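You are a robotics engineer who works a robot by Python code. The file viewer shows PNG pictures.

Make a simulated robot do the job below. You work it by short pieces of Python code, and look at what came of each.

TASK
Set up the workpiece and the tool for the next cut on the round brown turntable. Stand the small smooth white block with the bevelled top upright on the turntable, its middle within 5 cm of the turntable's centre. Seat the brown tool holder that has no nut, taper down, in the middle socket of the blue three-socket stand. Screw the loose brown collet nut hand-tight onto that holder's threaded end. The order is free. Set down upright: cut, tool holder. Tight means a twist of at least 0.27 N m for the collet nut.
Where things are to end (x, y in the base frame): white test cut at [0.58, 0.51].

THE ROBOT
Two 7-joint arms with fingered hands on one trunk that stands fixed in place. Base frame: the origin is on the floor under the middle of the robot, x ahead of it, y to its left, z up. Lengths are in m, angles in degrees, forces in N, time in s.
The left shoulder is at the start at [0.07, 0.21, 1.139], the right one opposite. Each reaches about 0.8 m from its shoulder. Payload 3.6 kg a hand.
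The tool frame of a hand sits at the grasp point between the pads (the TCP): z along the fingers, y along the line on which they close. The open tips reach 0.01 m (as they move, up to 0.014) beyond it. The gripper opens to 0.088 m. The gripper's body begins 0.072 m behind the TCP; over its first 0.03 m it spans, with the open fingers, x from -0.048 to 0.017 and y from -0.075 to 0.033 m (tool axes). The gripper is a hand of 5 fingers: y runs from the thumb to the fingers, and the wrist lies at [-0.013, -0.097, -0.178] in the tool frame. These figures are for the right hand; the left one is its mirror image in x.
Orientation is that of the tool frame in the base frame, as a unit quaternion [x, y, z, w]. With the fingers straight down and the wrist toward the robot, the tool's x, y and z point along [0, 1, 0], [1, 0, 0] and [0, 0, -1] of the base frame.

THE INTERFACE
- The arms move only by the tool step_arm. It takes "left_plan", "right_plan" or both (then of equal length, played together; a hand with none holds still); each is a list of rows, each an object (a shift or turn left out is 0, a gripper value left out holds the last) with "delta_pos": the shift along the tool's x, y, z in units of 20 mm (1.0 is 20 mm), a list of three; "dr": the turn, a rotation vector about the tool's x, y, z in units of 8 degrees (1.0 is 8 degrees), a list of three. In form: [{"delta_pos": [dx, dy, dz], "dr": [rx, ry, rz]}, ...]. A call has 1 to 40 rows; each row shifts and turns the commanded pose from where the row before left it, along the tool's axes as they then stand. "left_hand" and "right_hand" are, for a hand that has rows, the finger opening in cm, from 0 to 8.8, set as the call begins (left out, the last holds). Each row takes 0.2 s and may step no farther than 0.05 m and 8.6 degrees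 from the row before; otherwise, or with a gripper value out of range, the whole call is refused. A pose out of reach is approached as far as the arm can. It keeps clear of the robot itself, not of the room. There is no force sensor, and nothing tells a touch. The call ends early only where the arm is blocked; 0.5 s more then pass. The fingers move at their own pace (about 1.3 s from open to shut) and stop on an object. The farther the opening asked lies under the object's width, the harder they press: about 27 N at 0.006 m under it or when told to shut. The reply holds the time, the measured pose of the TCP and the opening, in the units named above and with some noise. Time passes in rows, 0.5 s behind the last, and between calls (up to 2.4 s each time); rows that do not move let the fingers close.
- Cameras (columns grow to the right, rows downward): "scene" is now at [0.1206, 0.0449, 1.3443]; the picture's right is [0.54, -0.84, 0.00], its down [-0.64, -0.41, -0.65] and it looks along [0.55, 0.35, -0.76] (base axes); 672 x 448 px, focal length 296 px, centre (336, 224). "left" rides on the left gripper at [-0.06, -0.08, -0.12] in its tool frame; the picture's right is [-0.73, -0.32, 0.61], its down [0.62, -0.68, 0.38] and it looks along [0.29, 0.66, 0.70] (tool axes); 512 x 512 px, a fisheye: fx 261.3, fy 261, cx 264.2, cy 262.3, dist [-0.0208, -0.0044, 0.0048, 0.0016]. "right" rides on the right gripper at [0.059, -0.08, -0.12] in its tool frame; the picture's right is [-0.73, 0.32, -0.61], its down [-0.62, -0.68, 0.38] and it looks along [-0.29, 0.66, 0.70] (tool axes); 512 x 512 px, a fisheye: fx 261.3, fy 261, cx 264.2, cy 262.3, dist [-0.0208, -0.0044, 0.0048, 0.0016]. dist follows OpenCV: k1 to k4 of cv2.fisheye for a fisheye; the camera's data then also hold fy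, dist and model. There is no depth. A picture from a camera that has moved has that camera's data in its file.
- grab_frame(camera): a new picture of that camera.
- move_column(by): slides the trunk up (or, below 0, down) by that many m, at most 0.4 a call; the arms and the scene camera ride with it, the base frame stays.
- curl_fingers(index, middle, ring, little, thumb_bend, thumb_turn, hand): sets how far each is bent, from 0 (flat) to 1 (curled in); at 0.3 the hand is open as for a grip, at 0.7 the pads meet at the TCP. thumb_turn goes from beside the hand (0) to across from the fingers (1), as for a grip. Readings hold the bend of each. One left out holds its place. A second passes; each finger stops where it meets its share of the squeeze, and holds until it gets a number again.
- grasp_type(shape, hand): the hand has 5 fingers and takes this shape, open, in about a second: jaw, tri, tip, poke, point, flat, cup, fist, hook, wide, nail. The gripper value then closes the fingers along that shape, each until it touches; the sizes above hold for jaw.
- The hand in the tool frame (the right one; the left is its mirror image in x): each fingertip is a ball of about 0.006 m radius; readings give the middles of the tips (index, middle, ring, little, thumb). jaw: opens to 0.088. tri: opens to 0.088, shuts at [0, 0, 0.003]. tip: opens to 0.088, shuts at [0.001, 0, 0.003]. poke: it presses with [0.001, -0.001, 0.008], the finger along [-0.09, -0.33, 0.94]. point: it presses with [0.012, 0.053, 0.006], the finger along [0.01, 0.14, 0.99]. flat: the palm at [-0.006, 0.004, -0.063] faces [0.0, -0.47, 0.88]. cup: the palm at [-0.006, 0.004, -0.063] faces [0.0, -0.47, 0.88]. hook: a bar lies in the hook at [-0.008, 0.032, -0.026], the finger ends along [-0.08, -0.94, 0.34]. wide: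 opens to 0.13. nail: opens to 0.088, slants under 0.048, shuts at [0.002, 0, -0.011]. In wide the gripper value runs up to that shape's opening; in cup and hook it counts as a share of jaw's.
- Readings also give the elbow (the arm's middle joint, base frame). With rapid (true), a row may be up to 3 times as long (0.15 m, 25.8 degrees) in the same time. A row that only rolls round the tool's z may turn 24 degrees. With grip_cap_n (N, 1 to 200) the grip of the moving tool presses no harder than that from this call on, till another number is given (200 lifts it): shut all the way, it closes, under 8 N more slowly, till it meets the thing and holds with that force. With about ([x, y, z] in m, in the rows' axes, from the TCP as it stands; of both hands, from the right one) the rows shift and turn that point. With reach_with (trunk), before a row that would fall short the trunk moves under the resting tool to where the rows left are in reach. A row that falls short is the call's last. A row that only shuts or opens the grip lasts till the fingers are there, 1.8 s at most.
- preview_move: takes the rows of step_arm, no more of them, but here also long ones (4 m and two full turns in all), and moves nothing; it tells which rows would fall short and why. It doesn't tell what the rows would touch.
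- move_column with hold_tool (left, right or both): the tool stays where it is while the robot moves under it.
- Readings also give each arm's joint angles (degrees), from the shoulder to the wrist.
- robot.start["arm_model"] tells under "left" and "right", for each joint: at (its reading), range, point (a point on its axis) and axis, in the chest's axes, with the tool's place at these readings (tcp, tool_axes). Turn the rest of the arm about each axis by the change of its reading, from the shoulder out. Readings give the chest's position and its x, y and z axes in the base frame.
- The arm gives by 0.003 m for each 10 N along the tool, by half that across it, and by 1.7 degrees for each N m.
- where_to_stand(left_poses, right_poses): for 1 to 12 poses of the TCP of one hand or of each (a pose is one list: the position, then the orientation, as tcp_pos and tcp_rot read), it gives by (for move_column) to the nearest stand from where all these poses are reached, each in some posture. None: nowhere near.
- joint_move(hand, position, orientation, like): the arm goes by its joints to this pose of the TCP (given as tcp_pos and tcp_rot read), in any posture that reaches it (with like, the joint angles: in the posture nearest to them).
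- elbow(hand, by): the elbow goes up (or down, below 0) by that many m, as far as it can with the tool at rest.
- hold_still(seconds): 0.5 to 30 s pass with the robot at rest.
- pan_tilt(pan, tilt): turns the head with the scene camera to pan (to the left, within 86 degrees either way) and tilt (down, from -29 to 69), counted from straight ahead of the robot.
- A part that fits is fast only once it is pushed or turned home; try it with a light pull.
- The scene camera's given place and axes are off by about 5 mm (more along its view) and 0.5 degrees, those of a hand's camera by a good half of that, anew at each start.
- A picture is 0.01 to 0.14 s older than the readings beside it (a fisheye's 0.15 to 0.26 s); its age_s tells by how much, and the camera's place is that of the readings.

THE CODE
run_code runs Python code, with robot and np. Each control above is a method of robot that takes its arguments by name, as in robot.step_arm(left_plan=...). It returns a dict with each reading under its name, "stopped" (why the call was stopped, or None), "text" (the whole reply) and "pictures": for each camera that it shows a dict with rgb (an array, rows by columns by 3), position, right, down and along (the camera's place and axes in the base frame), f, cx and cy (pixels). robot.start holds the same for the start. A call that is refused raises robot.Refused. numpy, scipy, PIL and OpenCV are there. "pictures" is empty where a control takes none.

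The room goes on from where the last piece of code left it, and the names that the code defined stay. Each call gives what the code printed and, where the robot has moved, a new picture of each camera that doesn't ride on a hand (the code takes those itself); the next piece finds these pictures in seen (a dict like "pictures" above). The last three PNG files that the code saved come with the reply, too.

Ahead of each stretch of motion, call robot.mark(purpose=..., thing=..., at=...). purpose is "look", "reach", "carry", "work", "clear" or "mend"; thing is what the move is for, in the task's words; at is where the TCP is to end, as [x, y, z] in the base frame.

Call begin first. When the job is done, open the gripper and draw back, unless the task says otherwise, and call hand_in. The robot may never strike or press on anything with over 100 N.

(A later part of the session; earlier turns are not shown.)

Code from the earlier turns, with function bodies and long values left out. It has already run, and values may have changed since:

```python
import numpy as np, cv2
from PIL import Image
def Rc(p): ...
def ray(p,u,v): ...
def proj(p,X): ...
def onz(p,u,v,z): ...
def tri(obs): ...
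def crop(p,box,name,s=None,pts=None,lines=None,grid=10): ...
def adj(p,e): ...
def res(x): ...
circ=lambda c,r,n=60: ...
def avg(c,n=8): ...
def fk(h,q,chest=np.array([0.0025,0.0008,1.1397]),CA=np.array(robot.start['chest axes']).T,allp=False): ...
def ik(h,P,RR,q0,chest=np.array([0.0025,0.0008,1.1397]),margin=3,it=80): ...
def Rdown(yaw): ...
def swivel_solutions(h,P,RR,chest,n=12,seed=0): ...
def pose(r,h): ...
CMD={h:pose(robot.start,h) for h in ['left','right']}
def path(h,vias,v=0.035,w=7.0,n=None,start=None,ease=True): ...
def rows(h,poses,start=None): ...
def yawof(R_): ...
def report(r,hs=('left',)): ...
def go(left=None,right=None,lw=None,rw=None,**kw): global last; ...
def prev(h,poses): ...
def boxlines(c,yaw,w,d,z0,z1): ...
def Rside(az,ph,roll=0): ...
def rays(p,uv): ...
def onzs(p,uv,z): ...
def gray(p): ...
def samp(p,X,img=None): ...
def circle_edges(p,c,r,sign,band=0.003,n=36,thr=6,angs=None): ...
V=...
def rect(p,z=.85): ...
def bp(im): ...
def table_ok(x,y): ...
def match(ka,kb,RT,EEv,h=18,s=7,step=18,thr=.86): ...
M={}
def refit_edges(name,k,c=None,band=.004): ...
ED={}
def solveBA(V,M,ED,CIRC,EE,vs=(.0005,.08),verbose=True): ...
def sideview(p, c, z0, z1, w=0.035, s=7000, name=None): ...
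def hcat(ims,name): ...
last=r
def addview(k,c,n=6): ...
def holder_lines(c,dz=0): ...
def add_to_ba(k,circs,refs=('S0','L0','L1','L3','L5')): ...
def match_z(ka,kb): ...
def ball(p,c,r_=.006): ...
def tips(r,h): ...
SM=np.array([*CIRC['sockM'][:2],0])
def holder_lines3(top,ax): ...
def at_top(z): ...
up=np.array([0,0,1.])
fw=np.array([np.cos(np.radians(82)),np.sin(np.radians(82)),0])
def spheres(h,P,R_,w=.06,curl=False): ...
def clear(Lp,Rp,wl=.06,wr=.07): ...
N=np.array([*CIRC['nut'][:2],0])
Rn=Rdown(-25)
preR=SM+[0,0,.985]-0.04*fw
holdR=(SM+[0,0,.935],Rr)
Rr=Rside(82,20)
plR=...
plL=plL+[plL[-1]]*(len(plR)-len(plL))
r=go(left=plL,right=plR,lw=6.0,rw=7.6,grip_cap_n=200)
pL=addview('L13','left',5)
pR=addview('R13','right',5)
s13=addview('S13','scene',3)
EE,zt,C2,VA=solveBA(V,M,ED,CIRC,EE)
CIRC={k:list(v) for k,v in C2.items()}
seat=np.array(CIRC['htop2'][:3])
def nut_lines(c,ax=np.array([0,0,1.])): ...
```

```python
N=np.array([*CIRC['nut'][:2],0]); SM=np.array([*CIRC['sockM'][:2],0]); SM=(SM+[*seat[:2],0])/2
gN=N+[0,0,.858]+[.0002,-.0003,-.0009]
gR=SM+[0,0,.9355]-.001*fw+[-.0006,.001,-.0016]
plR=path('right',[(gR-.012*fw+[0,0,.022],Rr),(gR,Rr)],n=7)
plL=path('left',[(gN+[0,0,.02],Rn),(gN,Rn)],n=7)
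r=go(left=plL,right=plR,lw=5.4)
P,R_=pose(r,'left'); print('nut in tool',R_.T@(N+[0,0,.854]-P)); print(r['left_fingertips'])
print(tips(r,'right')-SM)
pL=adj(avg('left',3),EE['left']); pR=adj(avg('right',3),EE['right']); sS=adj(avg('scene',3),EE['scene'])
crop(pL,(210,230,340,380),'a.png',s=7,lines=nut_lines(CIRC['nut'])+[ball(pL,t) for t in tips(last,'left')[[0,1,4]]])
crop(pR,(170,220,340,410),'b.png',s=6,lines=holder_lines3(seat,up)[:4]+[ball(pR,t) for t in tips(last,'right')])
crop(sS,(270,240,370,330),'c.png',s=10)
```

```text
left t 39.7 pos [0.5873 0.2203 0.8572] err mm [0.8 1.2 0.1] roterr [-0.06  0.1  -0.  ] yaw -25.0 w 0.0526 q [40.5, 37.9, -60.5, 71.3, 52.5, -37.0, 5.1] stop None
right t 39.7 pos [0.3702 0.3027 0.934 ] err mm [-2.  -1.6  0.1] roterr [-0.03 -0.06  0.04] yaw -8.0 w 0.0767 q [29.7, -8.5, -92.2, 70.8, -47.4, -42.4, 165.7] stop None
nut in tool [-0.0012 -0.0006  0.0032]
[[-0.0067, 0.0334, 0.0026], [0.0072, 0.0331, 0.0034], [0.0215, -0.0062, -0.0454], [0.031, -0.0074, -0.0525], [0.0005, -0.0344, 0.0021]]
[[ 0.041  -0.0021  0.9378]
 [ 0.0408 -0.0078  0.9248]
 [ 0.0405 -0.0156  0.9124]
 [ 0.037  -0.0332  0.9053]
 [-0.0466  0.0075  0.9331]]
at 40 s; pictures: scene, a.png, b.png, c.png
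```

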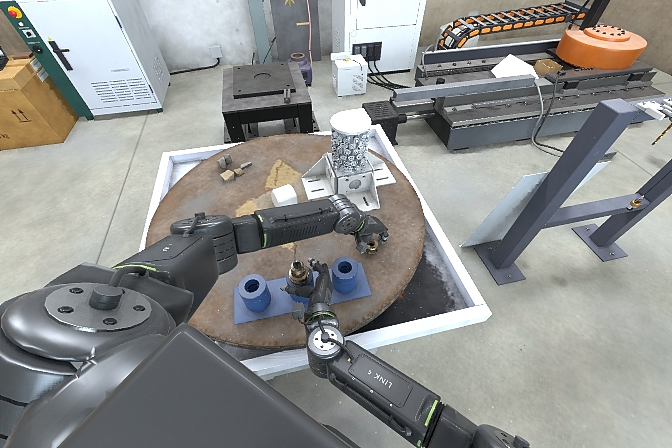

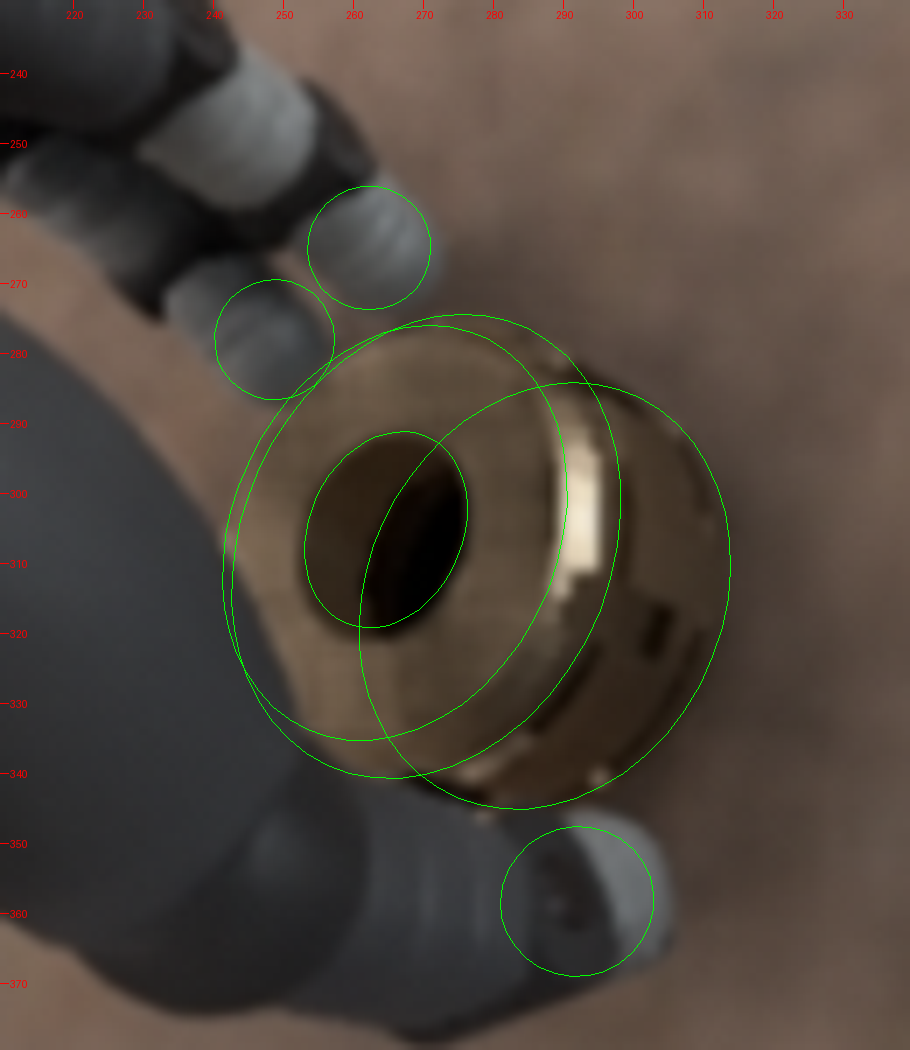

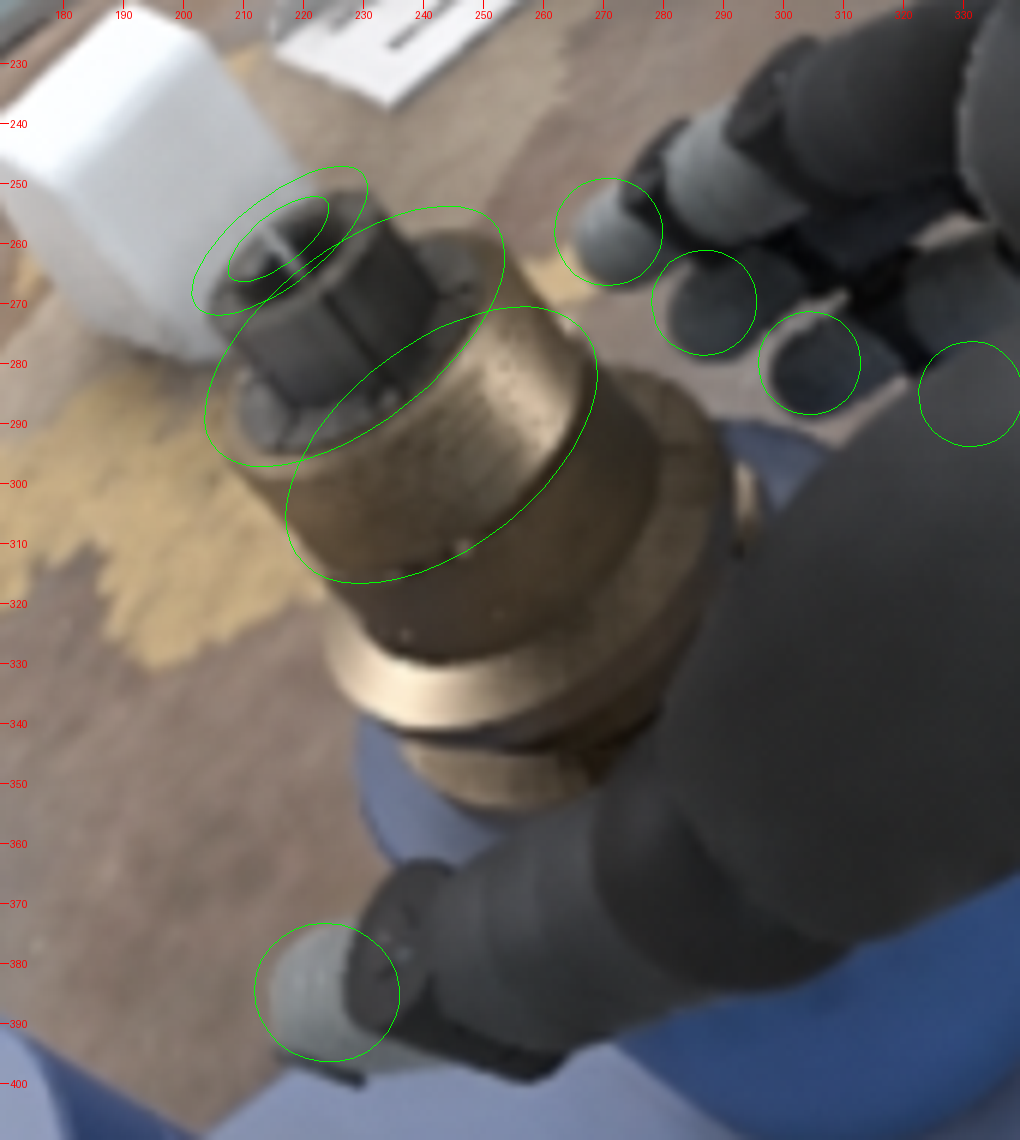

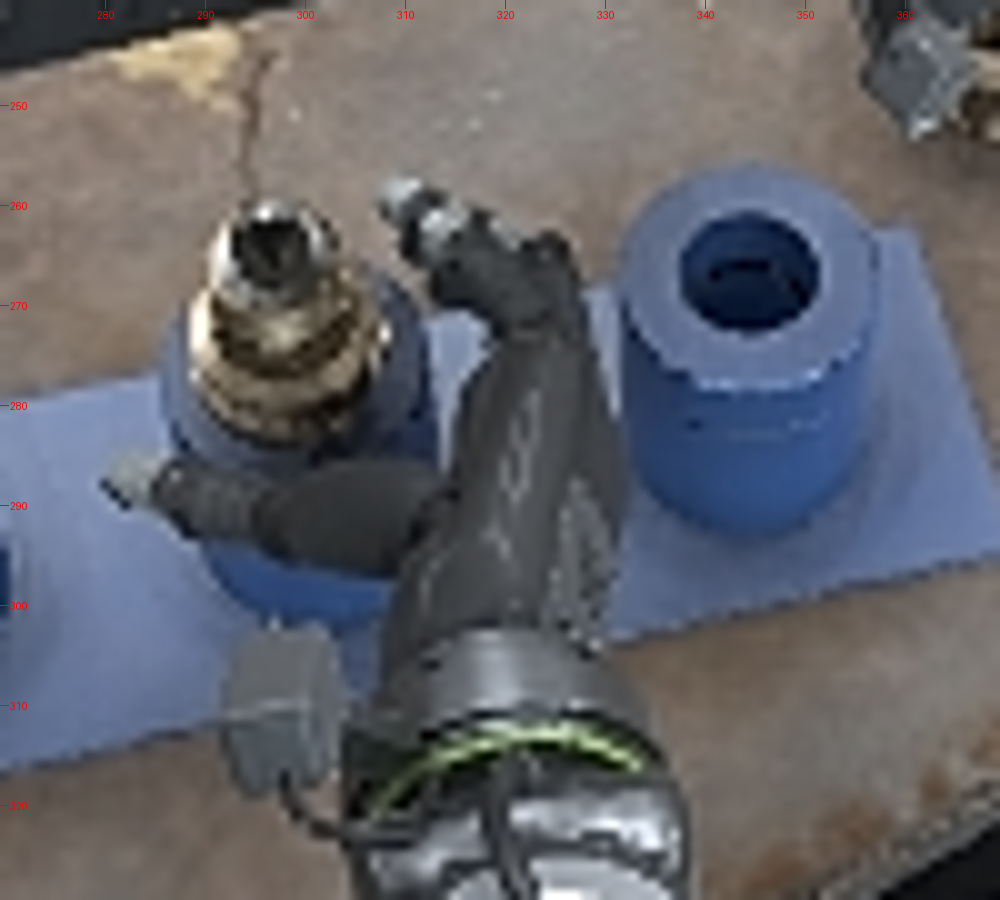

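```python
gR2=gR+[.0025,.001,0]; gN2=gN+[-.0008,-.0005,0]
r=go(left=[(gN2,Rn)]*5,right=[(gR2,Rr)]*5,lw=3.6,rw=6.8)
print(r['left_fingertips'],r['left_bend']); print(tips(r,'right')-SM,r['right_bend'])
robot.mark(purpose='reach',thing='brown tool holder (steady it at the flange)',at=gR2.tolist())
r=robot.curl_fingers(index=.56,middle=.56,thumb_bend=.56,hand='right'); last=r; report(r,['left','right'])
print(r['left_fingertips'],r['left_bend']); print(r['right_fingertips'],r['right_bend'])
def look3(boxL=(210,230,340,380),boxR=(170,220,340,410),boxS=(270,240,370,330),linesL=None,linesR=None,linesS=None,n=3):
    global pL,pR,sS
    pL=adj(avg('left',n),EE['left']); pR=adj(avg('right',n),EE['right']); sS=adj(avg('scene',n),EE['scene'])
    crop(pL,boxL,'a.png',lines=linesL); crop(pR,boxR,'b.png',lines=linesR); crop(sS,boxS,'c.png',lines=linesS)
look3(linesL=nut_lines(CIRC['nut']),linesR=holder_lines3(seat,up)[:4])
```

```text
left t 41.2 pos [0.5863 0.2178 0.8572] err mm [ 0.6 -0.8  0.1] roterr [-0.06  0.1  -0.  ] yaw -25.0 w 0.0347 q [40.3, 38.0, -60.5, 71.7, 52.0, -37.1, 5.6] stop None
right t 41.2 pos [0.3748 0.304  0.9347] err mm [ 0.1 -1.3  0.8] roterr [-0.04 -0.16  0.17] yaw -7.8 w 0.0689 q [30.1, -8.8, -91.9, 70.4, -46.9, -42.0, 165.4] stop None
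[[-0.0086, 0.0243, 0.0029], [0.0075, 0.0237, 0.0031], [0.0208, -0.0066, -0.0505], [0.0296, -0.0071, -0.0551], [-0.0003, -0.0238, 0.0019]] [0.54, 0.54, 0.98, 0.99, 0.55, 1.0]
[[ 0.042  -0.001   0.9388]
 [ 0.0412 -0.0061  0.9251]
 [ 0.0405 -0.0132  0.9127]
 [ 0.0381 -0.0296  0.9045]
 [-0.0367  0.0077  0.9344]] [0.39, 0.39, 0.39, 0.4, 0.38, 0.99]
left t 42.4 pos [0.5868 0.2176 0.8571] err mm [ 1.1 -1.   0. ] roterr [-0.06  0.1  -0.  ] yaw -25.0 w 0.0358 q [40.3, 38.1, -60.5, 71.9, 52.0, -37.2, 5.7] stop None
right t 42.4 pos [0.3779 0.3034 0.9337] err mm [ 3.2 -1.9 -0.2] roterr [-0.11 -0.26 -0.11] yaw -8.1 w 0.0354 q [30.1, -8.9, -91.9, 70.3, -47.1, -42.2, 165.4] stop None
[[-0.009, 0.024, 0.0036], [0.0068, 0.0237, 0.0043], [0.0216, -0.0054, -0.0479], [0.0302, -0.0077, -0.053], [0.0001, -0.0263, 0.0031]] [0.53, 0.53, 0.96, 0.97, 0.54, 1.0]
[[0.0045, 0.0232, 0.005], [-0.0102, 0.0286, 0.0042], [-0.0233, 0.04, 0.0005], [-0.0367, 0.0398, -0.0123], [0.0013, -0.0271, 0.0029]] [0.54, 0.49, 0.39, 0.4, 0.5, 0.99]
at 42 s; pictures: scene, a.png, b.png, c.png
```

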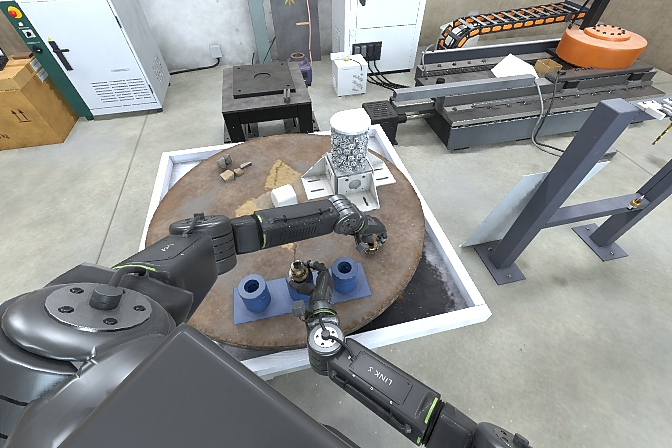

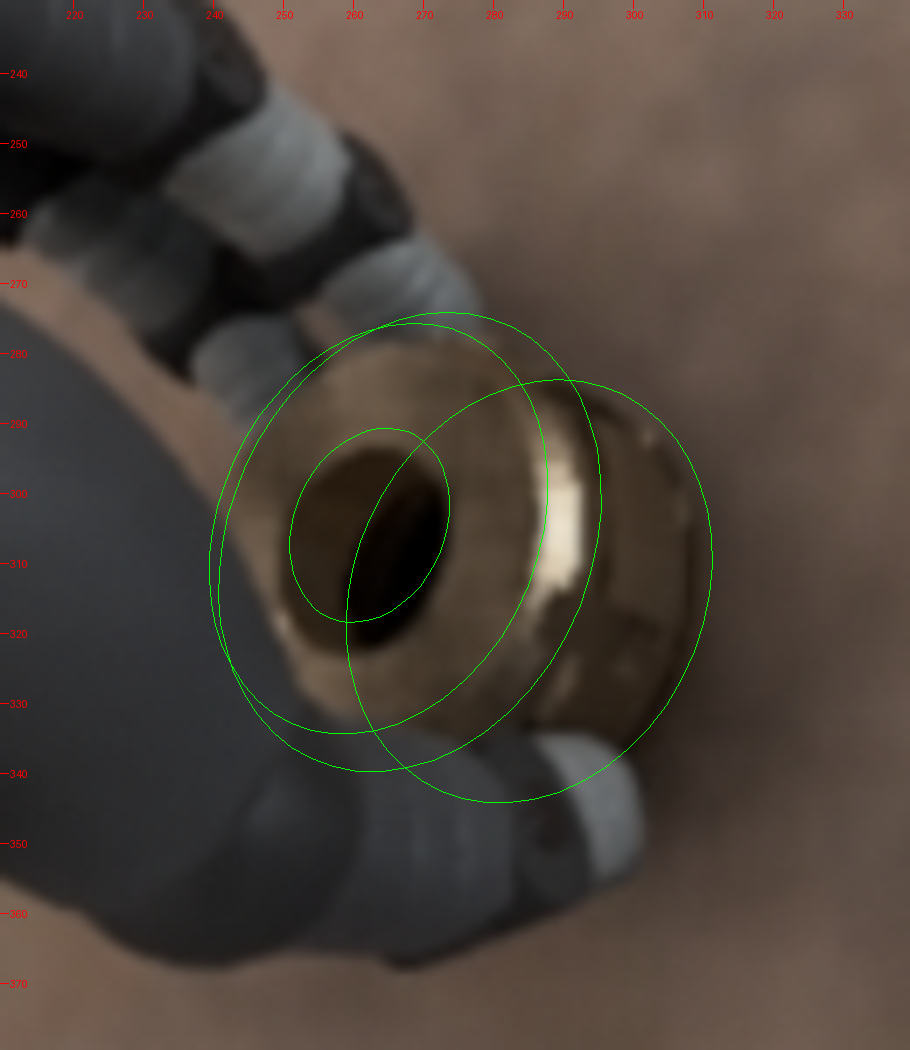

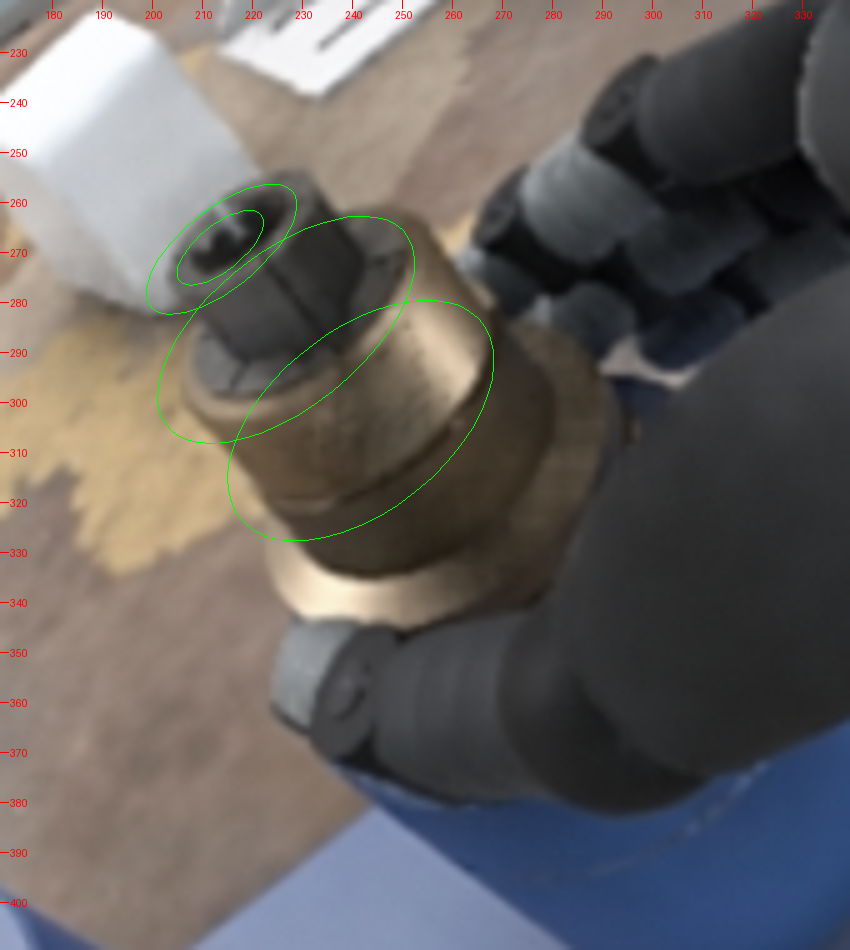

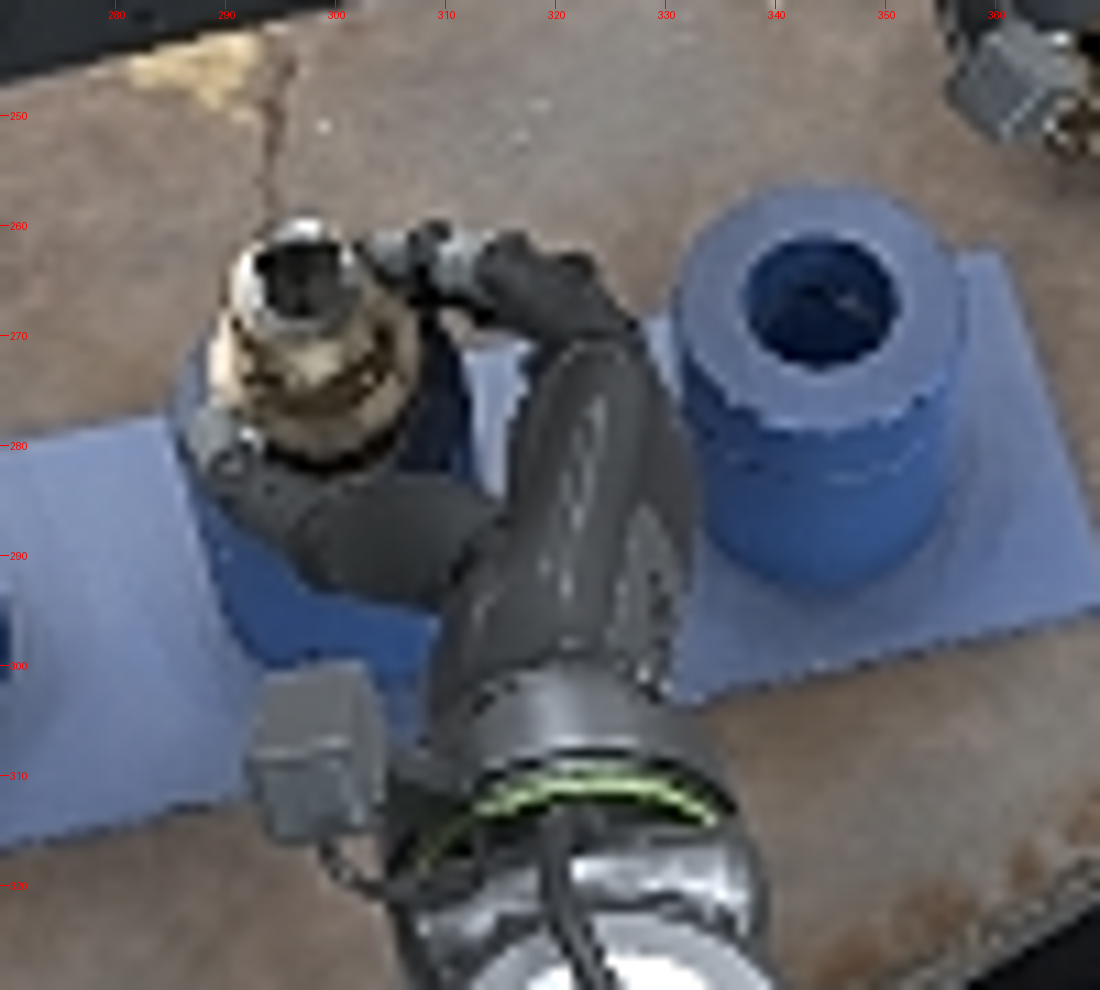

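```python
Rn2=Rdown(-22)
hov=np.array([seat[0],seat[1],1.003])+.0015*Rn2[:,1]
plL=path('left',[(gN2+[-.003,.002,.05],Rn),(np.array([.54,.25,.985]),Rn),(np.array([.45,.29,1.025]),Rn2),(hov+[.012,0,.012],Rn2),(hov,Rn2)],v=.025)
print(len(plL),[clear(a,CMD['right'],wl=.04,wr=.044)[0] for a in plL])
robot.mark(purpose='carry',thing='brown collet nut',at=[seat[0],seat[1],.98])
r=go(left=plL); print(r['left_fingertips'],r['left_bend'])
look3(boxL=(220,250,370,390),boxR=(130,170,320,380),boxS=(255,220,345,310),n=5)
```

```text
16 [np.float64(0.061), np.float64(0.066), np.float64(0.076), np.float64(0.086), np.float64(0.095), np.float64(0.103), np.float64(0.096), np.float64(0.087), np.float64(0.076), np.float64(0.068), np.float64(0.063), np.float64(0.059), np.float64(0.06), np.float64(0.049), np.float64(0.041), np.float64(0.035)]
left t 46.2 pos [0.3735 0.3025 1.0049] err mm [-0.5 -1.2  1.9] roterr [ 0.19  0.13 -0.17] yaw -22.2 w 0.0336 q [22.5, 93.1, -55.5, 133.7, 40.6, -33.4, 43.3] stop None
[[-0.0081, 0.0232, 0.0042], [0.0083, 0.0246, 0.0043], [0.021, -0.0055, -0.0469], [0.0317, -0.0061, -0.0517], [0.0005, -0.0249, 0.0033]] [0.54, 0.54, 0.95, 0.96, 0.56, 1.0]
at 46 s; pictures: scene, a.png, b.png, c.png
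```

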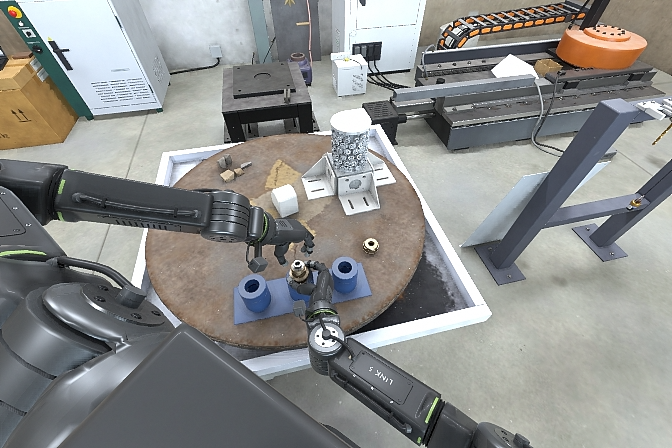

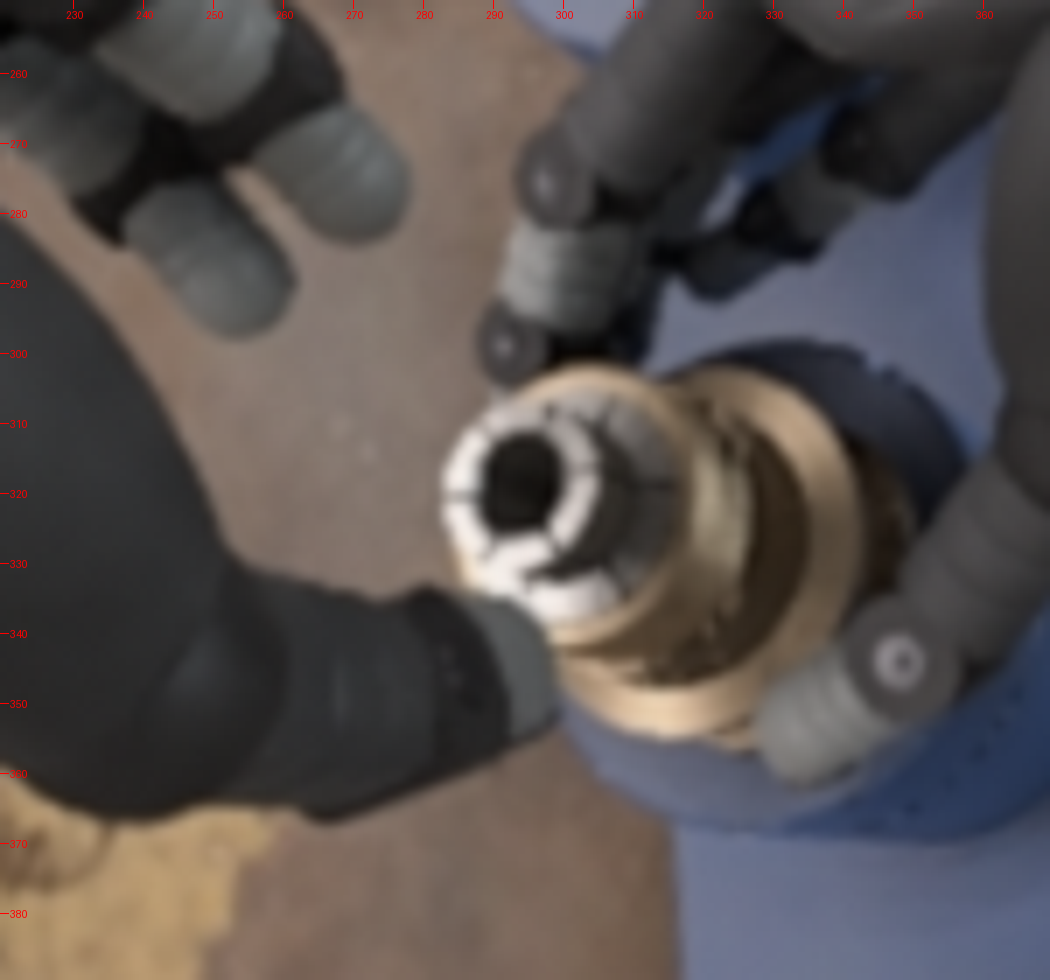

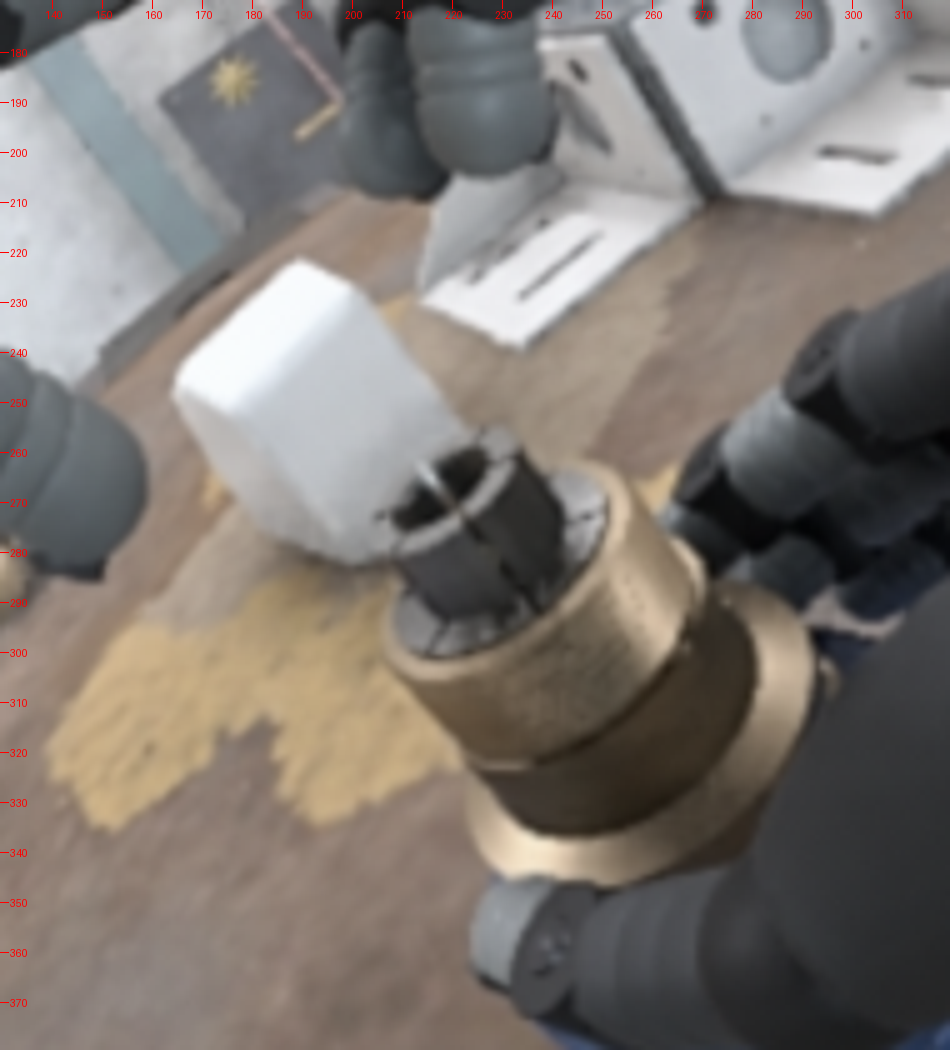

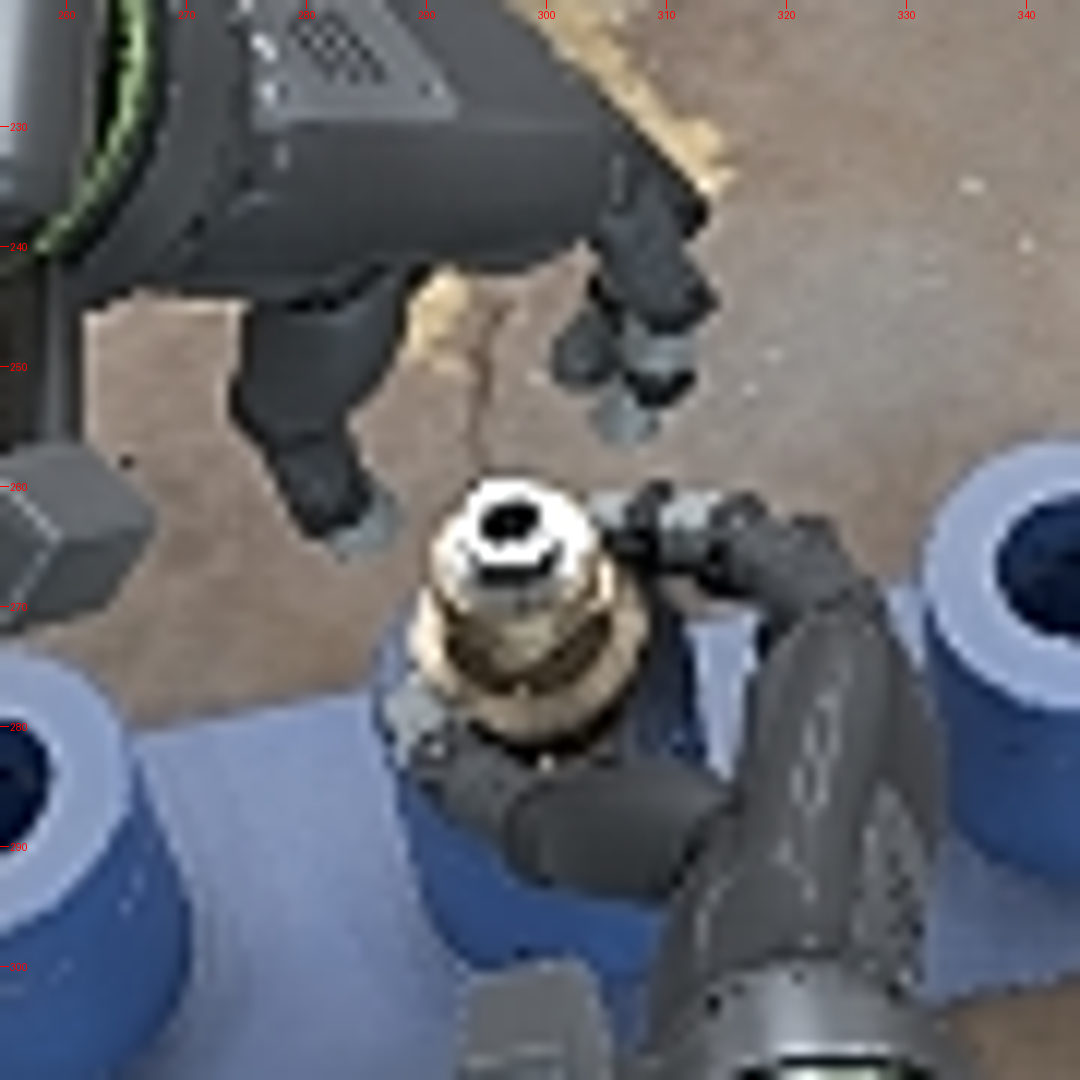

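```python
VA['tmp']=sS
e=refit_edges('nut','tmp',band=.0035); e=refit_edges('nut','S12',band=.0035); e=refit_edges('sockR','tmp'); e=refit_edges('sockR','S12')
hcat([crop(sS,(355,230,390,262),None,s=16),crop(VA['S12'],(355,230,390,262),None,s=16)],'a.png')
Image.fromarray(pL['rgb']).resize((1024,1024),Image.BICUBIC).save('b.png')
Image.fromarray(pR['rgb']).resize((1024,1024),Image.BICUBIC).save('c.png')
```

```text
nut tmp [0.586  0.2206 0.8639 0.0085] 36 0.4
nut S12 [0.5862 0.2195 0.8639 0.0086] 36 0.44
sockR tmp [0.4513 0.2264 0.918  0.0167] 36 0.32
sockR S12 [0.4514 0.2264 0.918  0.0168] 36 0.3
at 46 s; pictures: a.png, b.png, c.png
```

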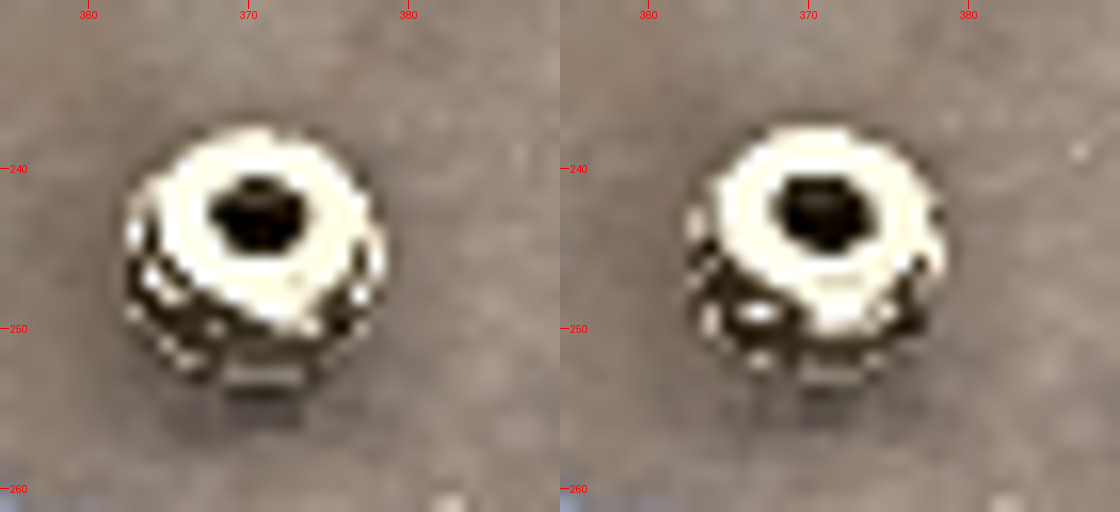

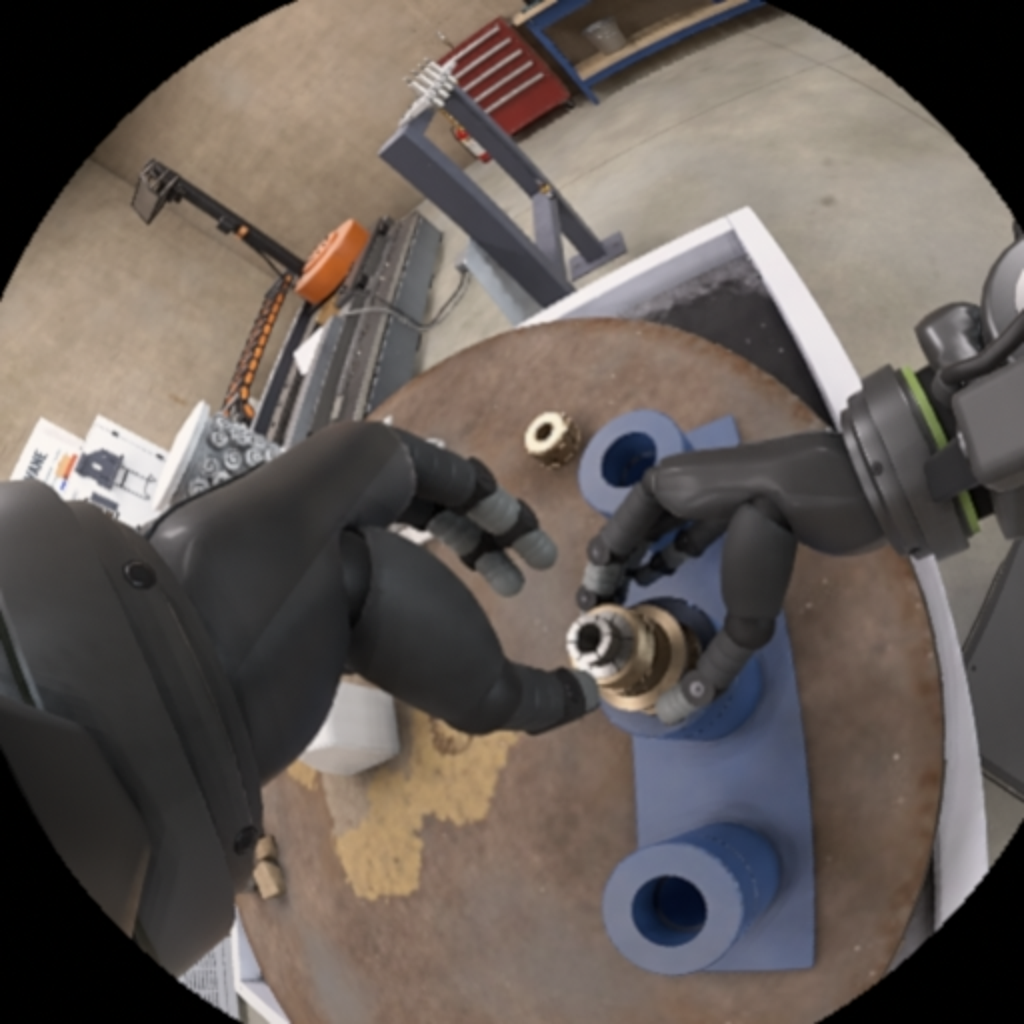

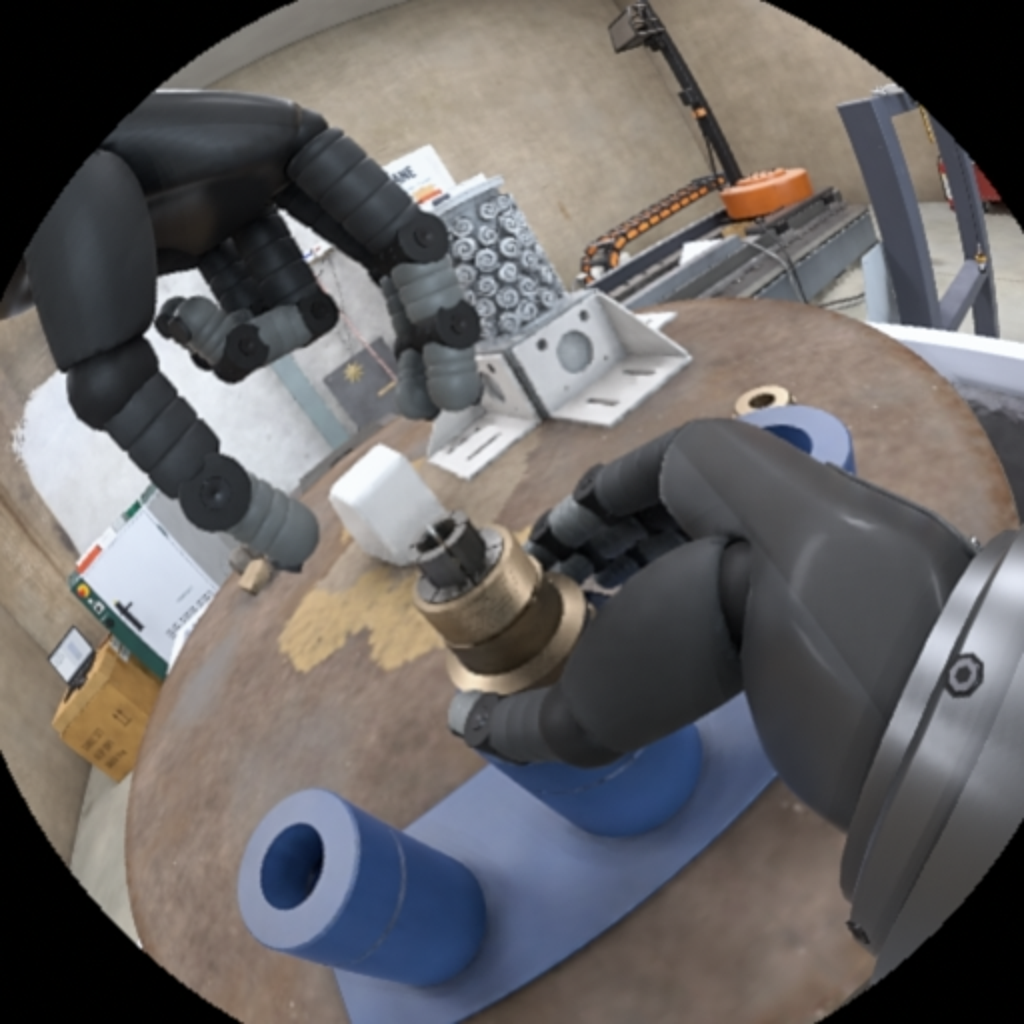

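```python
VA['L14']=pL; VA['R14']=pR; VA['S14']=sS; hov14=CMD['left']; r14=last
for k in ['L14','R14','S14']: refit_edges('htop2',k,band=.003)
crop(pR,(100,140,300,360),'a.png',s=5,lines=[ball(pR,t) for t in tips(last,'left')]+holder_lines3(seat,up)[:4])
crop(pL,(220,250,370,390),'b.png',lines=[ball(pL,t) for t in list(tips(last,'left')[[0,1,4]])+list(tips(last,'right'))]+holder_lines3(seat,up)[:4])
print(tips(last,'left'),tips(last,'right')); print(last['text'])
```

```text
htop2 L14 [0.3733 0.304  0.9748 0.0054] 36 0.23
htop2 R14 [0.3732 0.302  0.9748 0.0055] 34 0.49
htop2 S14 [0.3732 0.3032 0.9748 0.0051] 36 0.48
[[0.3919 0.2863 1.0006]
 [0.3994 0.3009 1.0005]
 [0.3764 0.3239 1.0519]
 [0.3799 0.334  1.0567]
 [0.3506 0.3124 1.0017]] [[0.4007 0.304  0.9366]
 [0.4063 0.2999 0.9228]
 [0.4165 0.2904 0.9118]
 [0.414  0.274  0.9036]
 [0.3515 0.3105 0.9338]]
t: 46.2
left_tcp_pos: [0.3735, 0.3025, 1.0049]
left_tcp_rot: [0.83, 0.558, 0.0, -0.002]
left_grip_width: 0.0336
left_shape: tri
left_bend: [0.54, 0.54, 0.95, 0.96, 0.56, 1.0]
left_fingertips: [[-0.0081, 0.0232, 0.0042], [0.0083, 0.0246, 0.0043], [0.021, -0.0055, -0.0469], [0.0317, -0.0061, -0.0517], [0.0005, -0.0249, 0.0033]]
left_joint angles: [22.5, 93.1, -55.5, 133.7, 40.6, -33.4, 43.3]
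left_elbow: [0.0868, 0.5207, 1.3208]
right_tcp_pos: [0.3779, 0.3035, 0.9337]
right_tcp_rot: [0.618, 0.538, 0.434, -0.374]
right_grip_width: 0.0353
right_shape: fingers
right_bend: [0.55, 0.49, 0.39, 0.4, 0.5, 0.99]
right_fingertips: [[0.0039, 0.0225, 0.0025], [-0.0102, 0.0286, 0.0042], [-0.0233, 0.04, 0.0005], [-0.0367, 0.0398, -0.0123], [0.0013, -0.0271, 0.0029]]
right_joint angles: [30.2, -8.8, -91.8, 70.3, -47.1, -42.1, 165.5]
right_elbow: [0.2174, -0.1351, 1.0599]
left joints allow a turn about the tool's z of: [10.0, -50.0]
trunk travel left (down, up): [-0.855, 0.085]
chest position: [0.0028, 0.0025, 1.3193]
chest axes: [[1.0, 0.0, -0.0027], [0.0, 1.0, -0.0019], [0.0027, 0.0019, 1.0]]
head pan, tilt: [32.4, 49.1]
at 46 s; pictures: a.png, b.png
```

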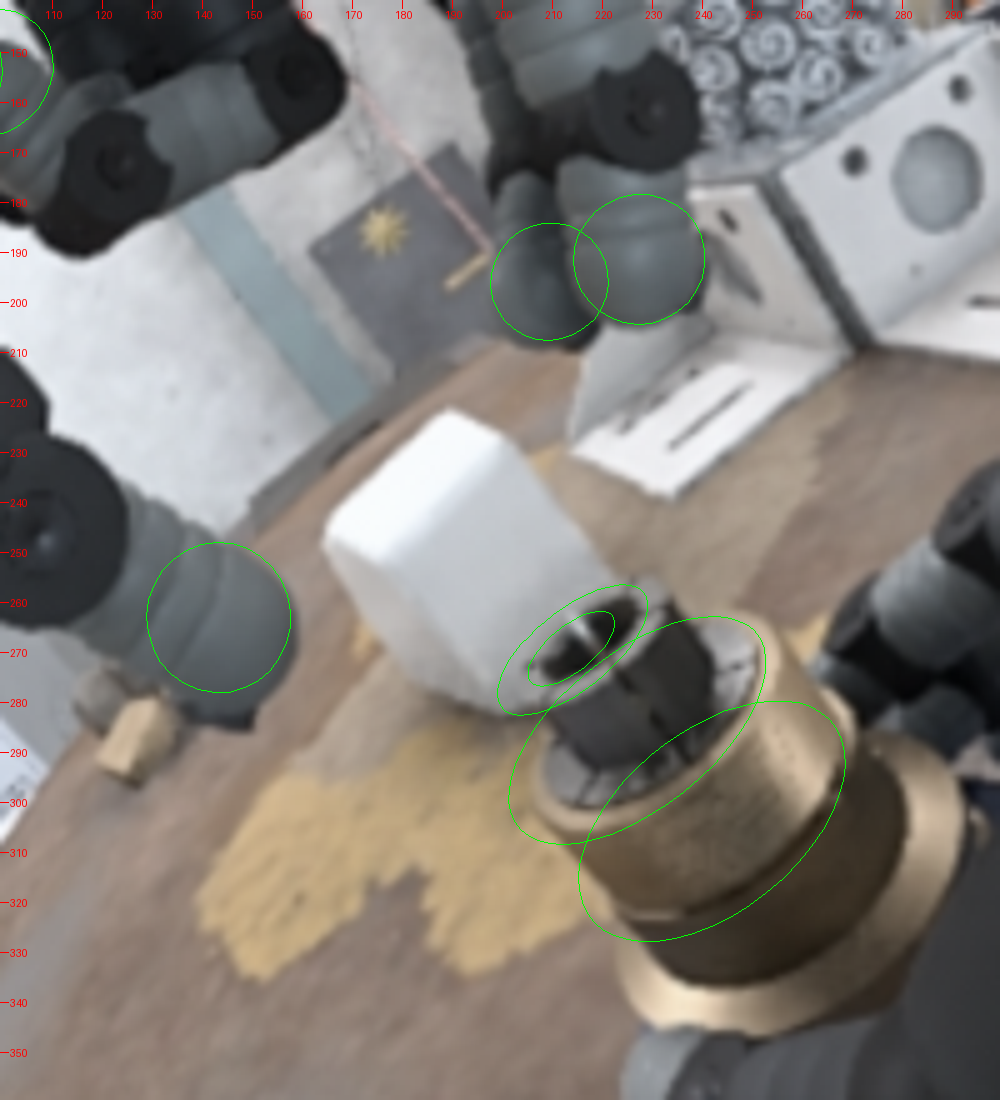

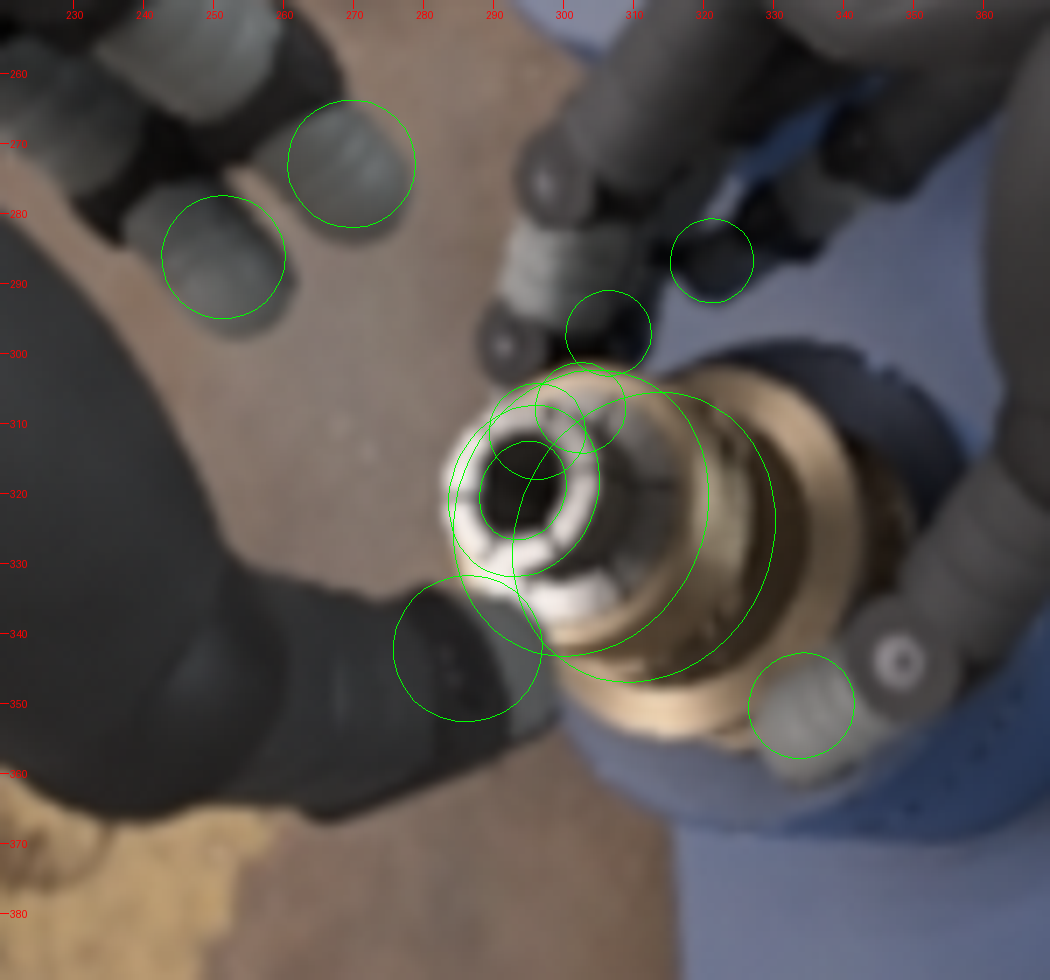

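```python
gN3=np.array([.586,.2203,.857])+[-.0003,0,0]
robot.mark(purpose='mend',thing='brown collet nut (left behind by too light a grip)',at=gN3.tolist())
plL=path('left',[(np.array([.40,.30,1.02]),Rn2),(np.array([.48,.277,1.015]),Rn2),(np.array([.555,.24,.965]),Rn),(gN3+[-.002,.001,.04],Rn),(gN3,Rn)],v=.028)
print(len(plL),min(clear(a,CMD['right'],wl=.054,wr=.044)[0] for a in plL))
r=go(left=plL,lw=5.6)
pL=adj(avg('left',3),EE['left']); VA['tmp']=pL; refit_edges('nut','tmp',band=.0035)
crop(pL,(210,230,340,380),'a.png',s=7,lines=nut_lines(CIRC['nut'])+[ball(pL,t) for t in tips(last,'left')[[0,1,4]]])
```

```text
14 0.041
left t 49.6 pos [0.5862 0.2193 0.8565] err mm [ 0.5 -1.  -0.5] roterr [ 0.04  0.16 -0.  ] yaw -25.0 w 0.059 q [39.3, 37.8, -58.6, 71.8, 51.8, -38.0, 4.4] stop None
nut tmp [0.5855 0.22   0.8639 0.009 ] 36 0.09
at 50 s; pictures: scene, a.png
```

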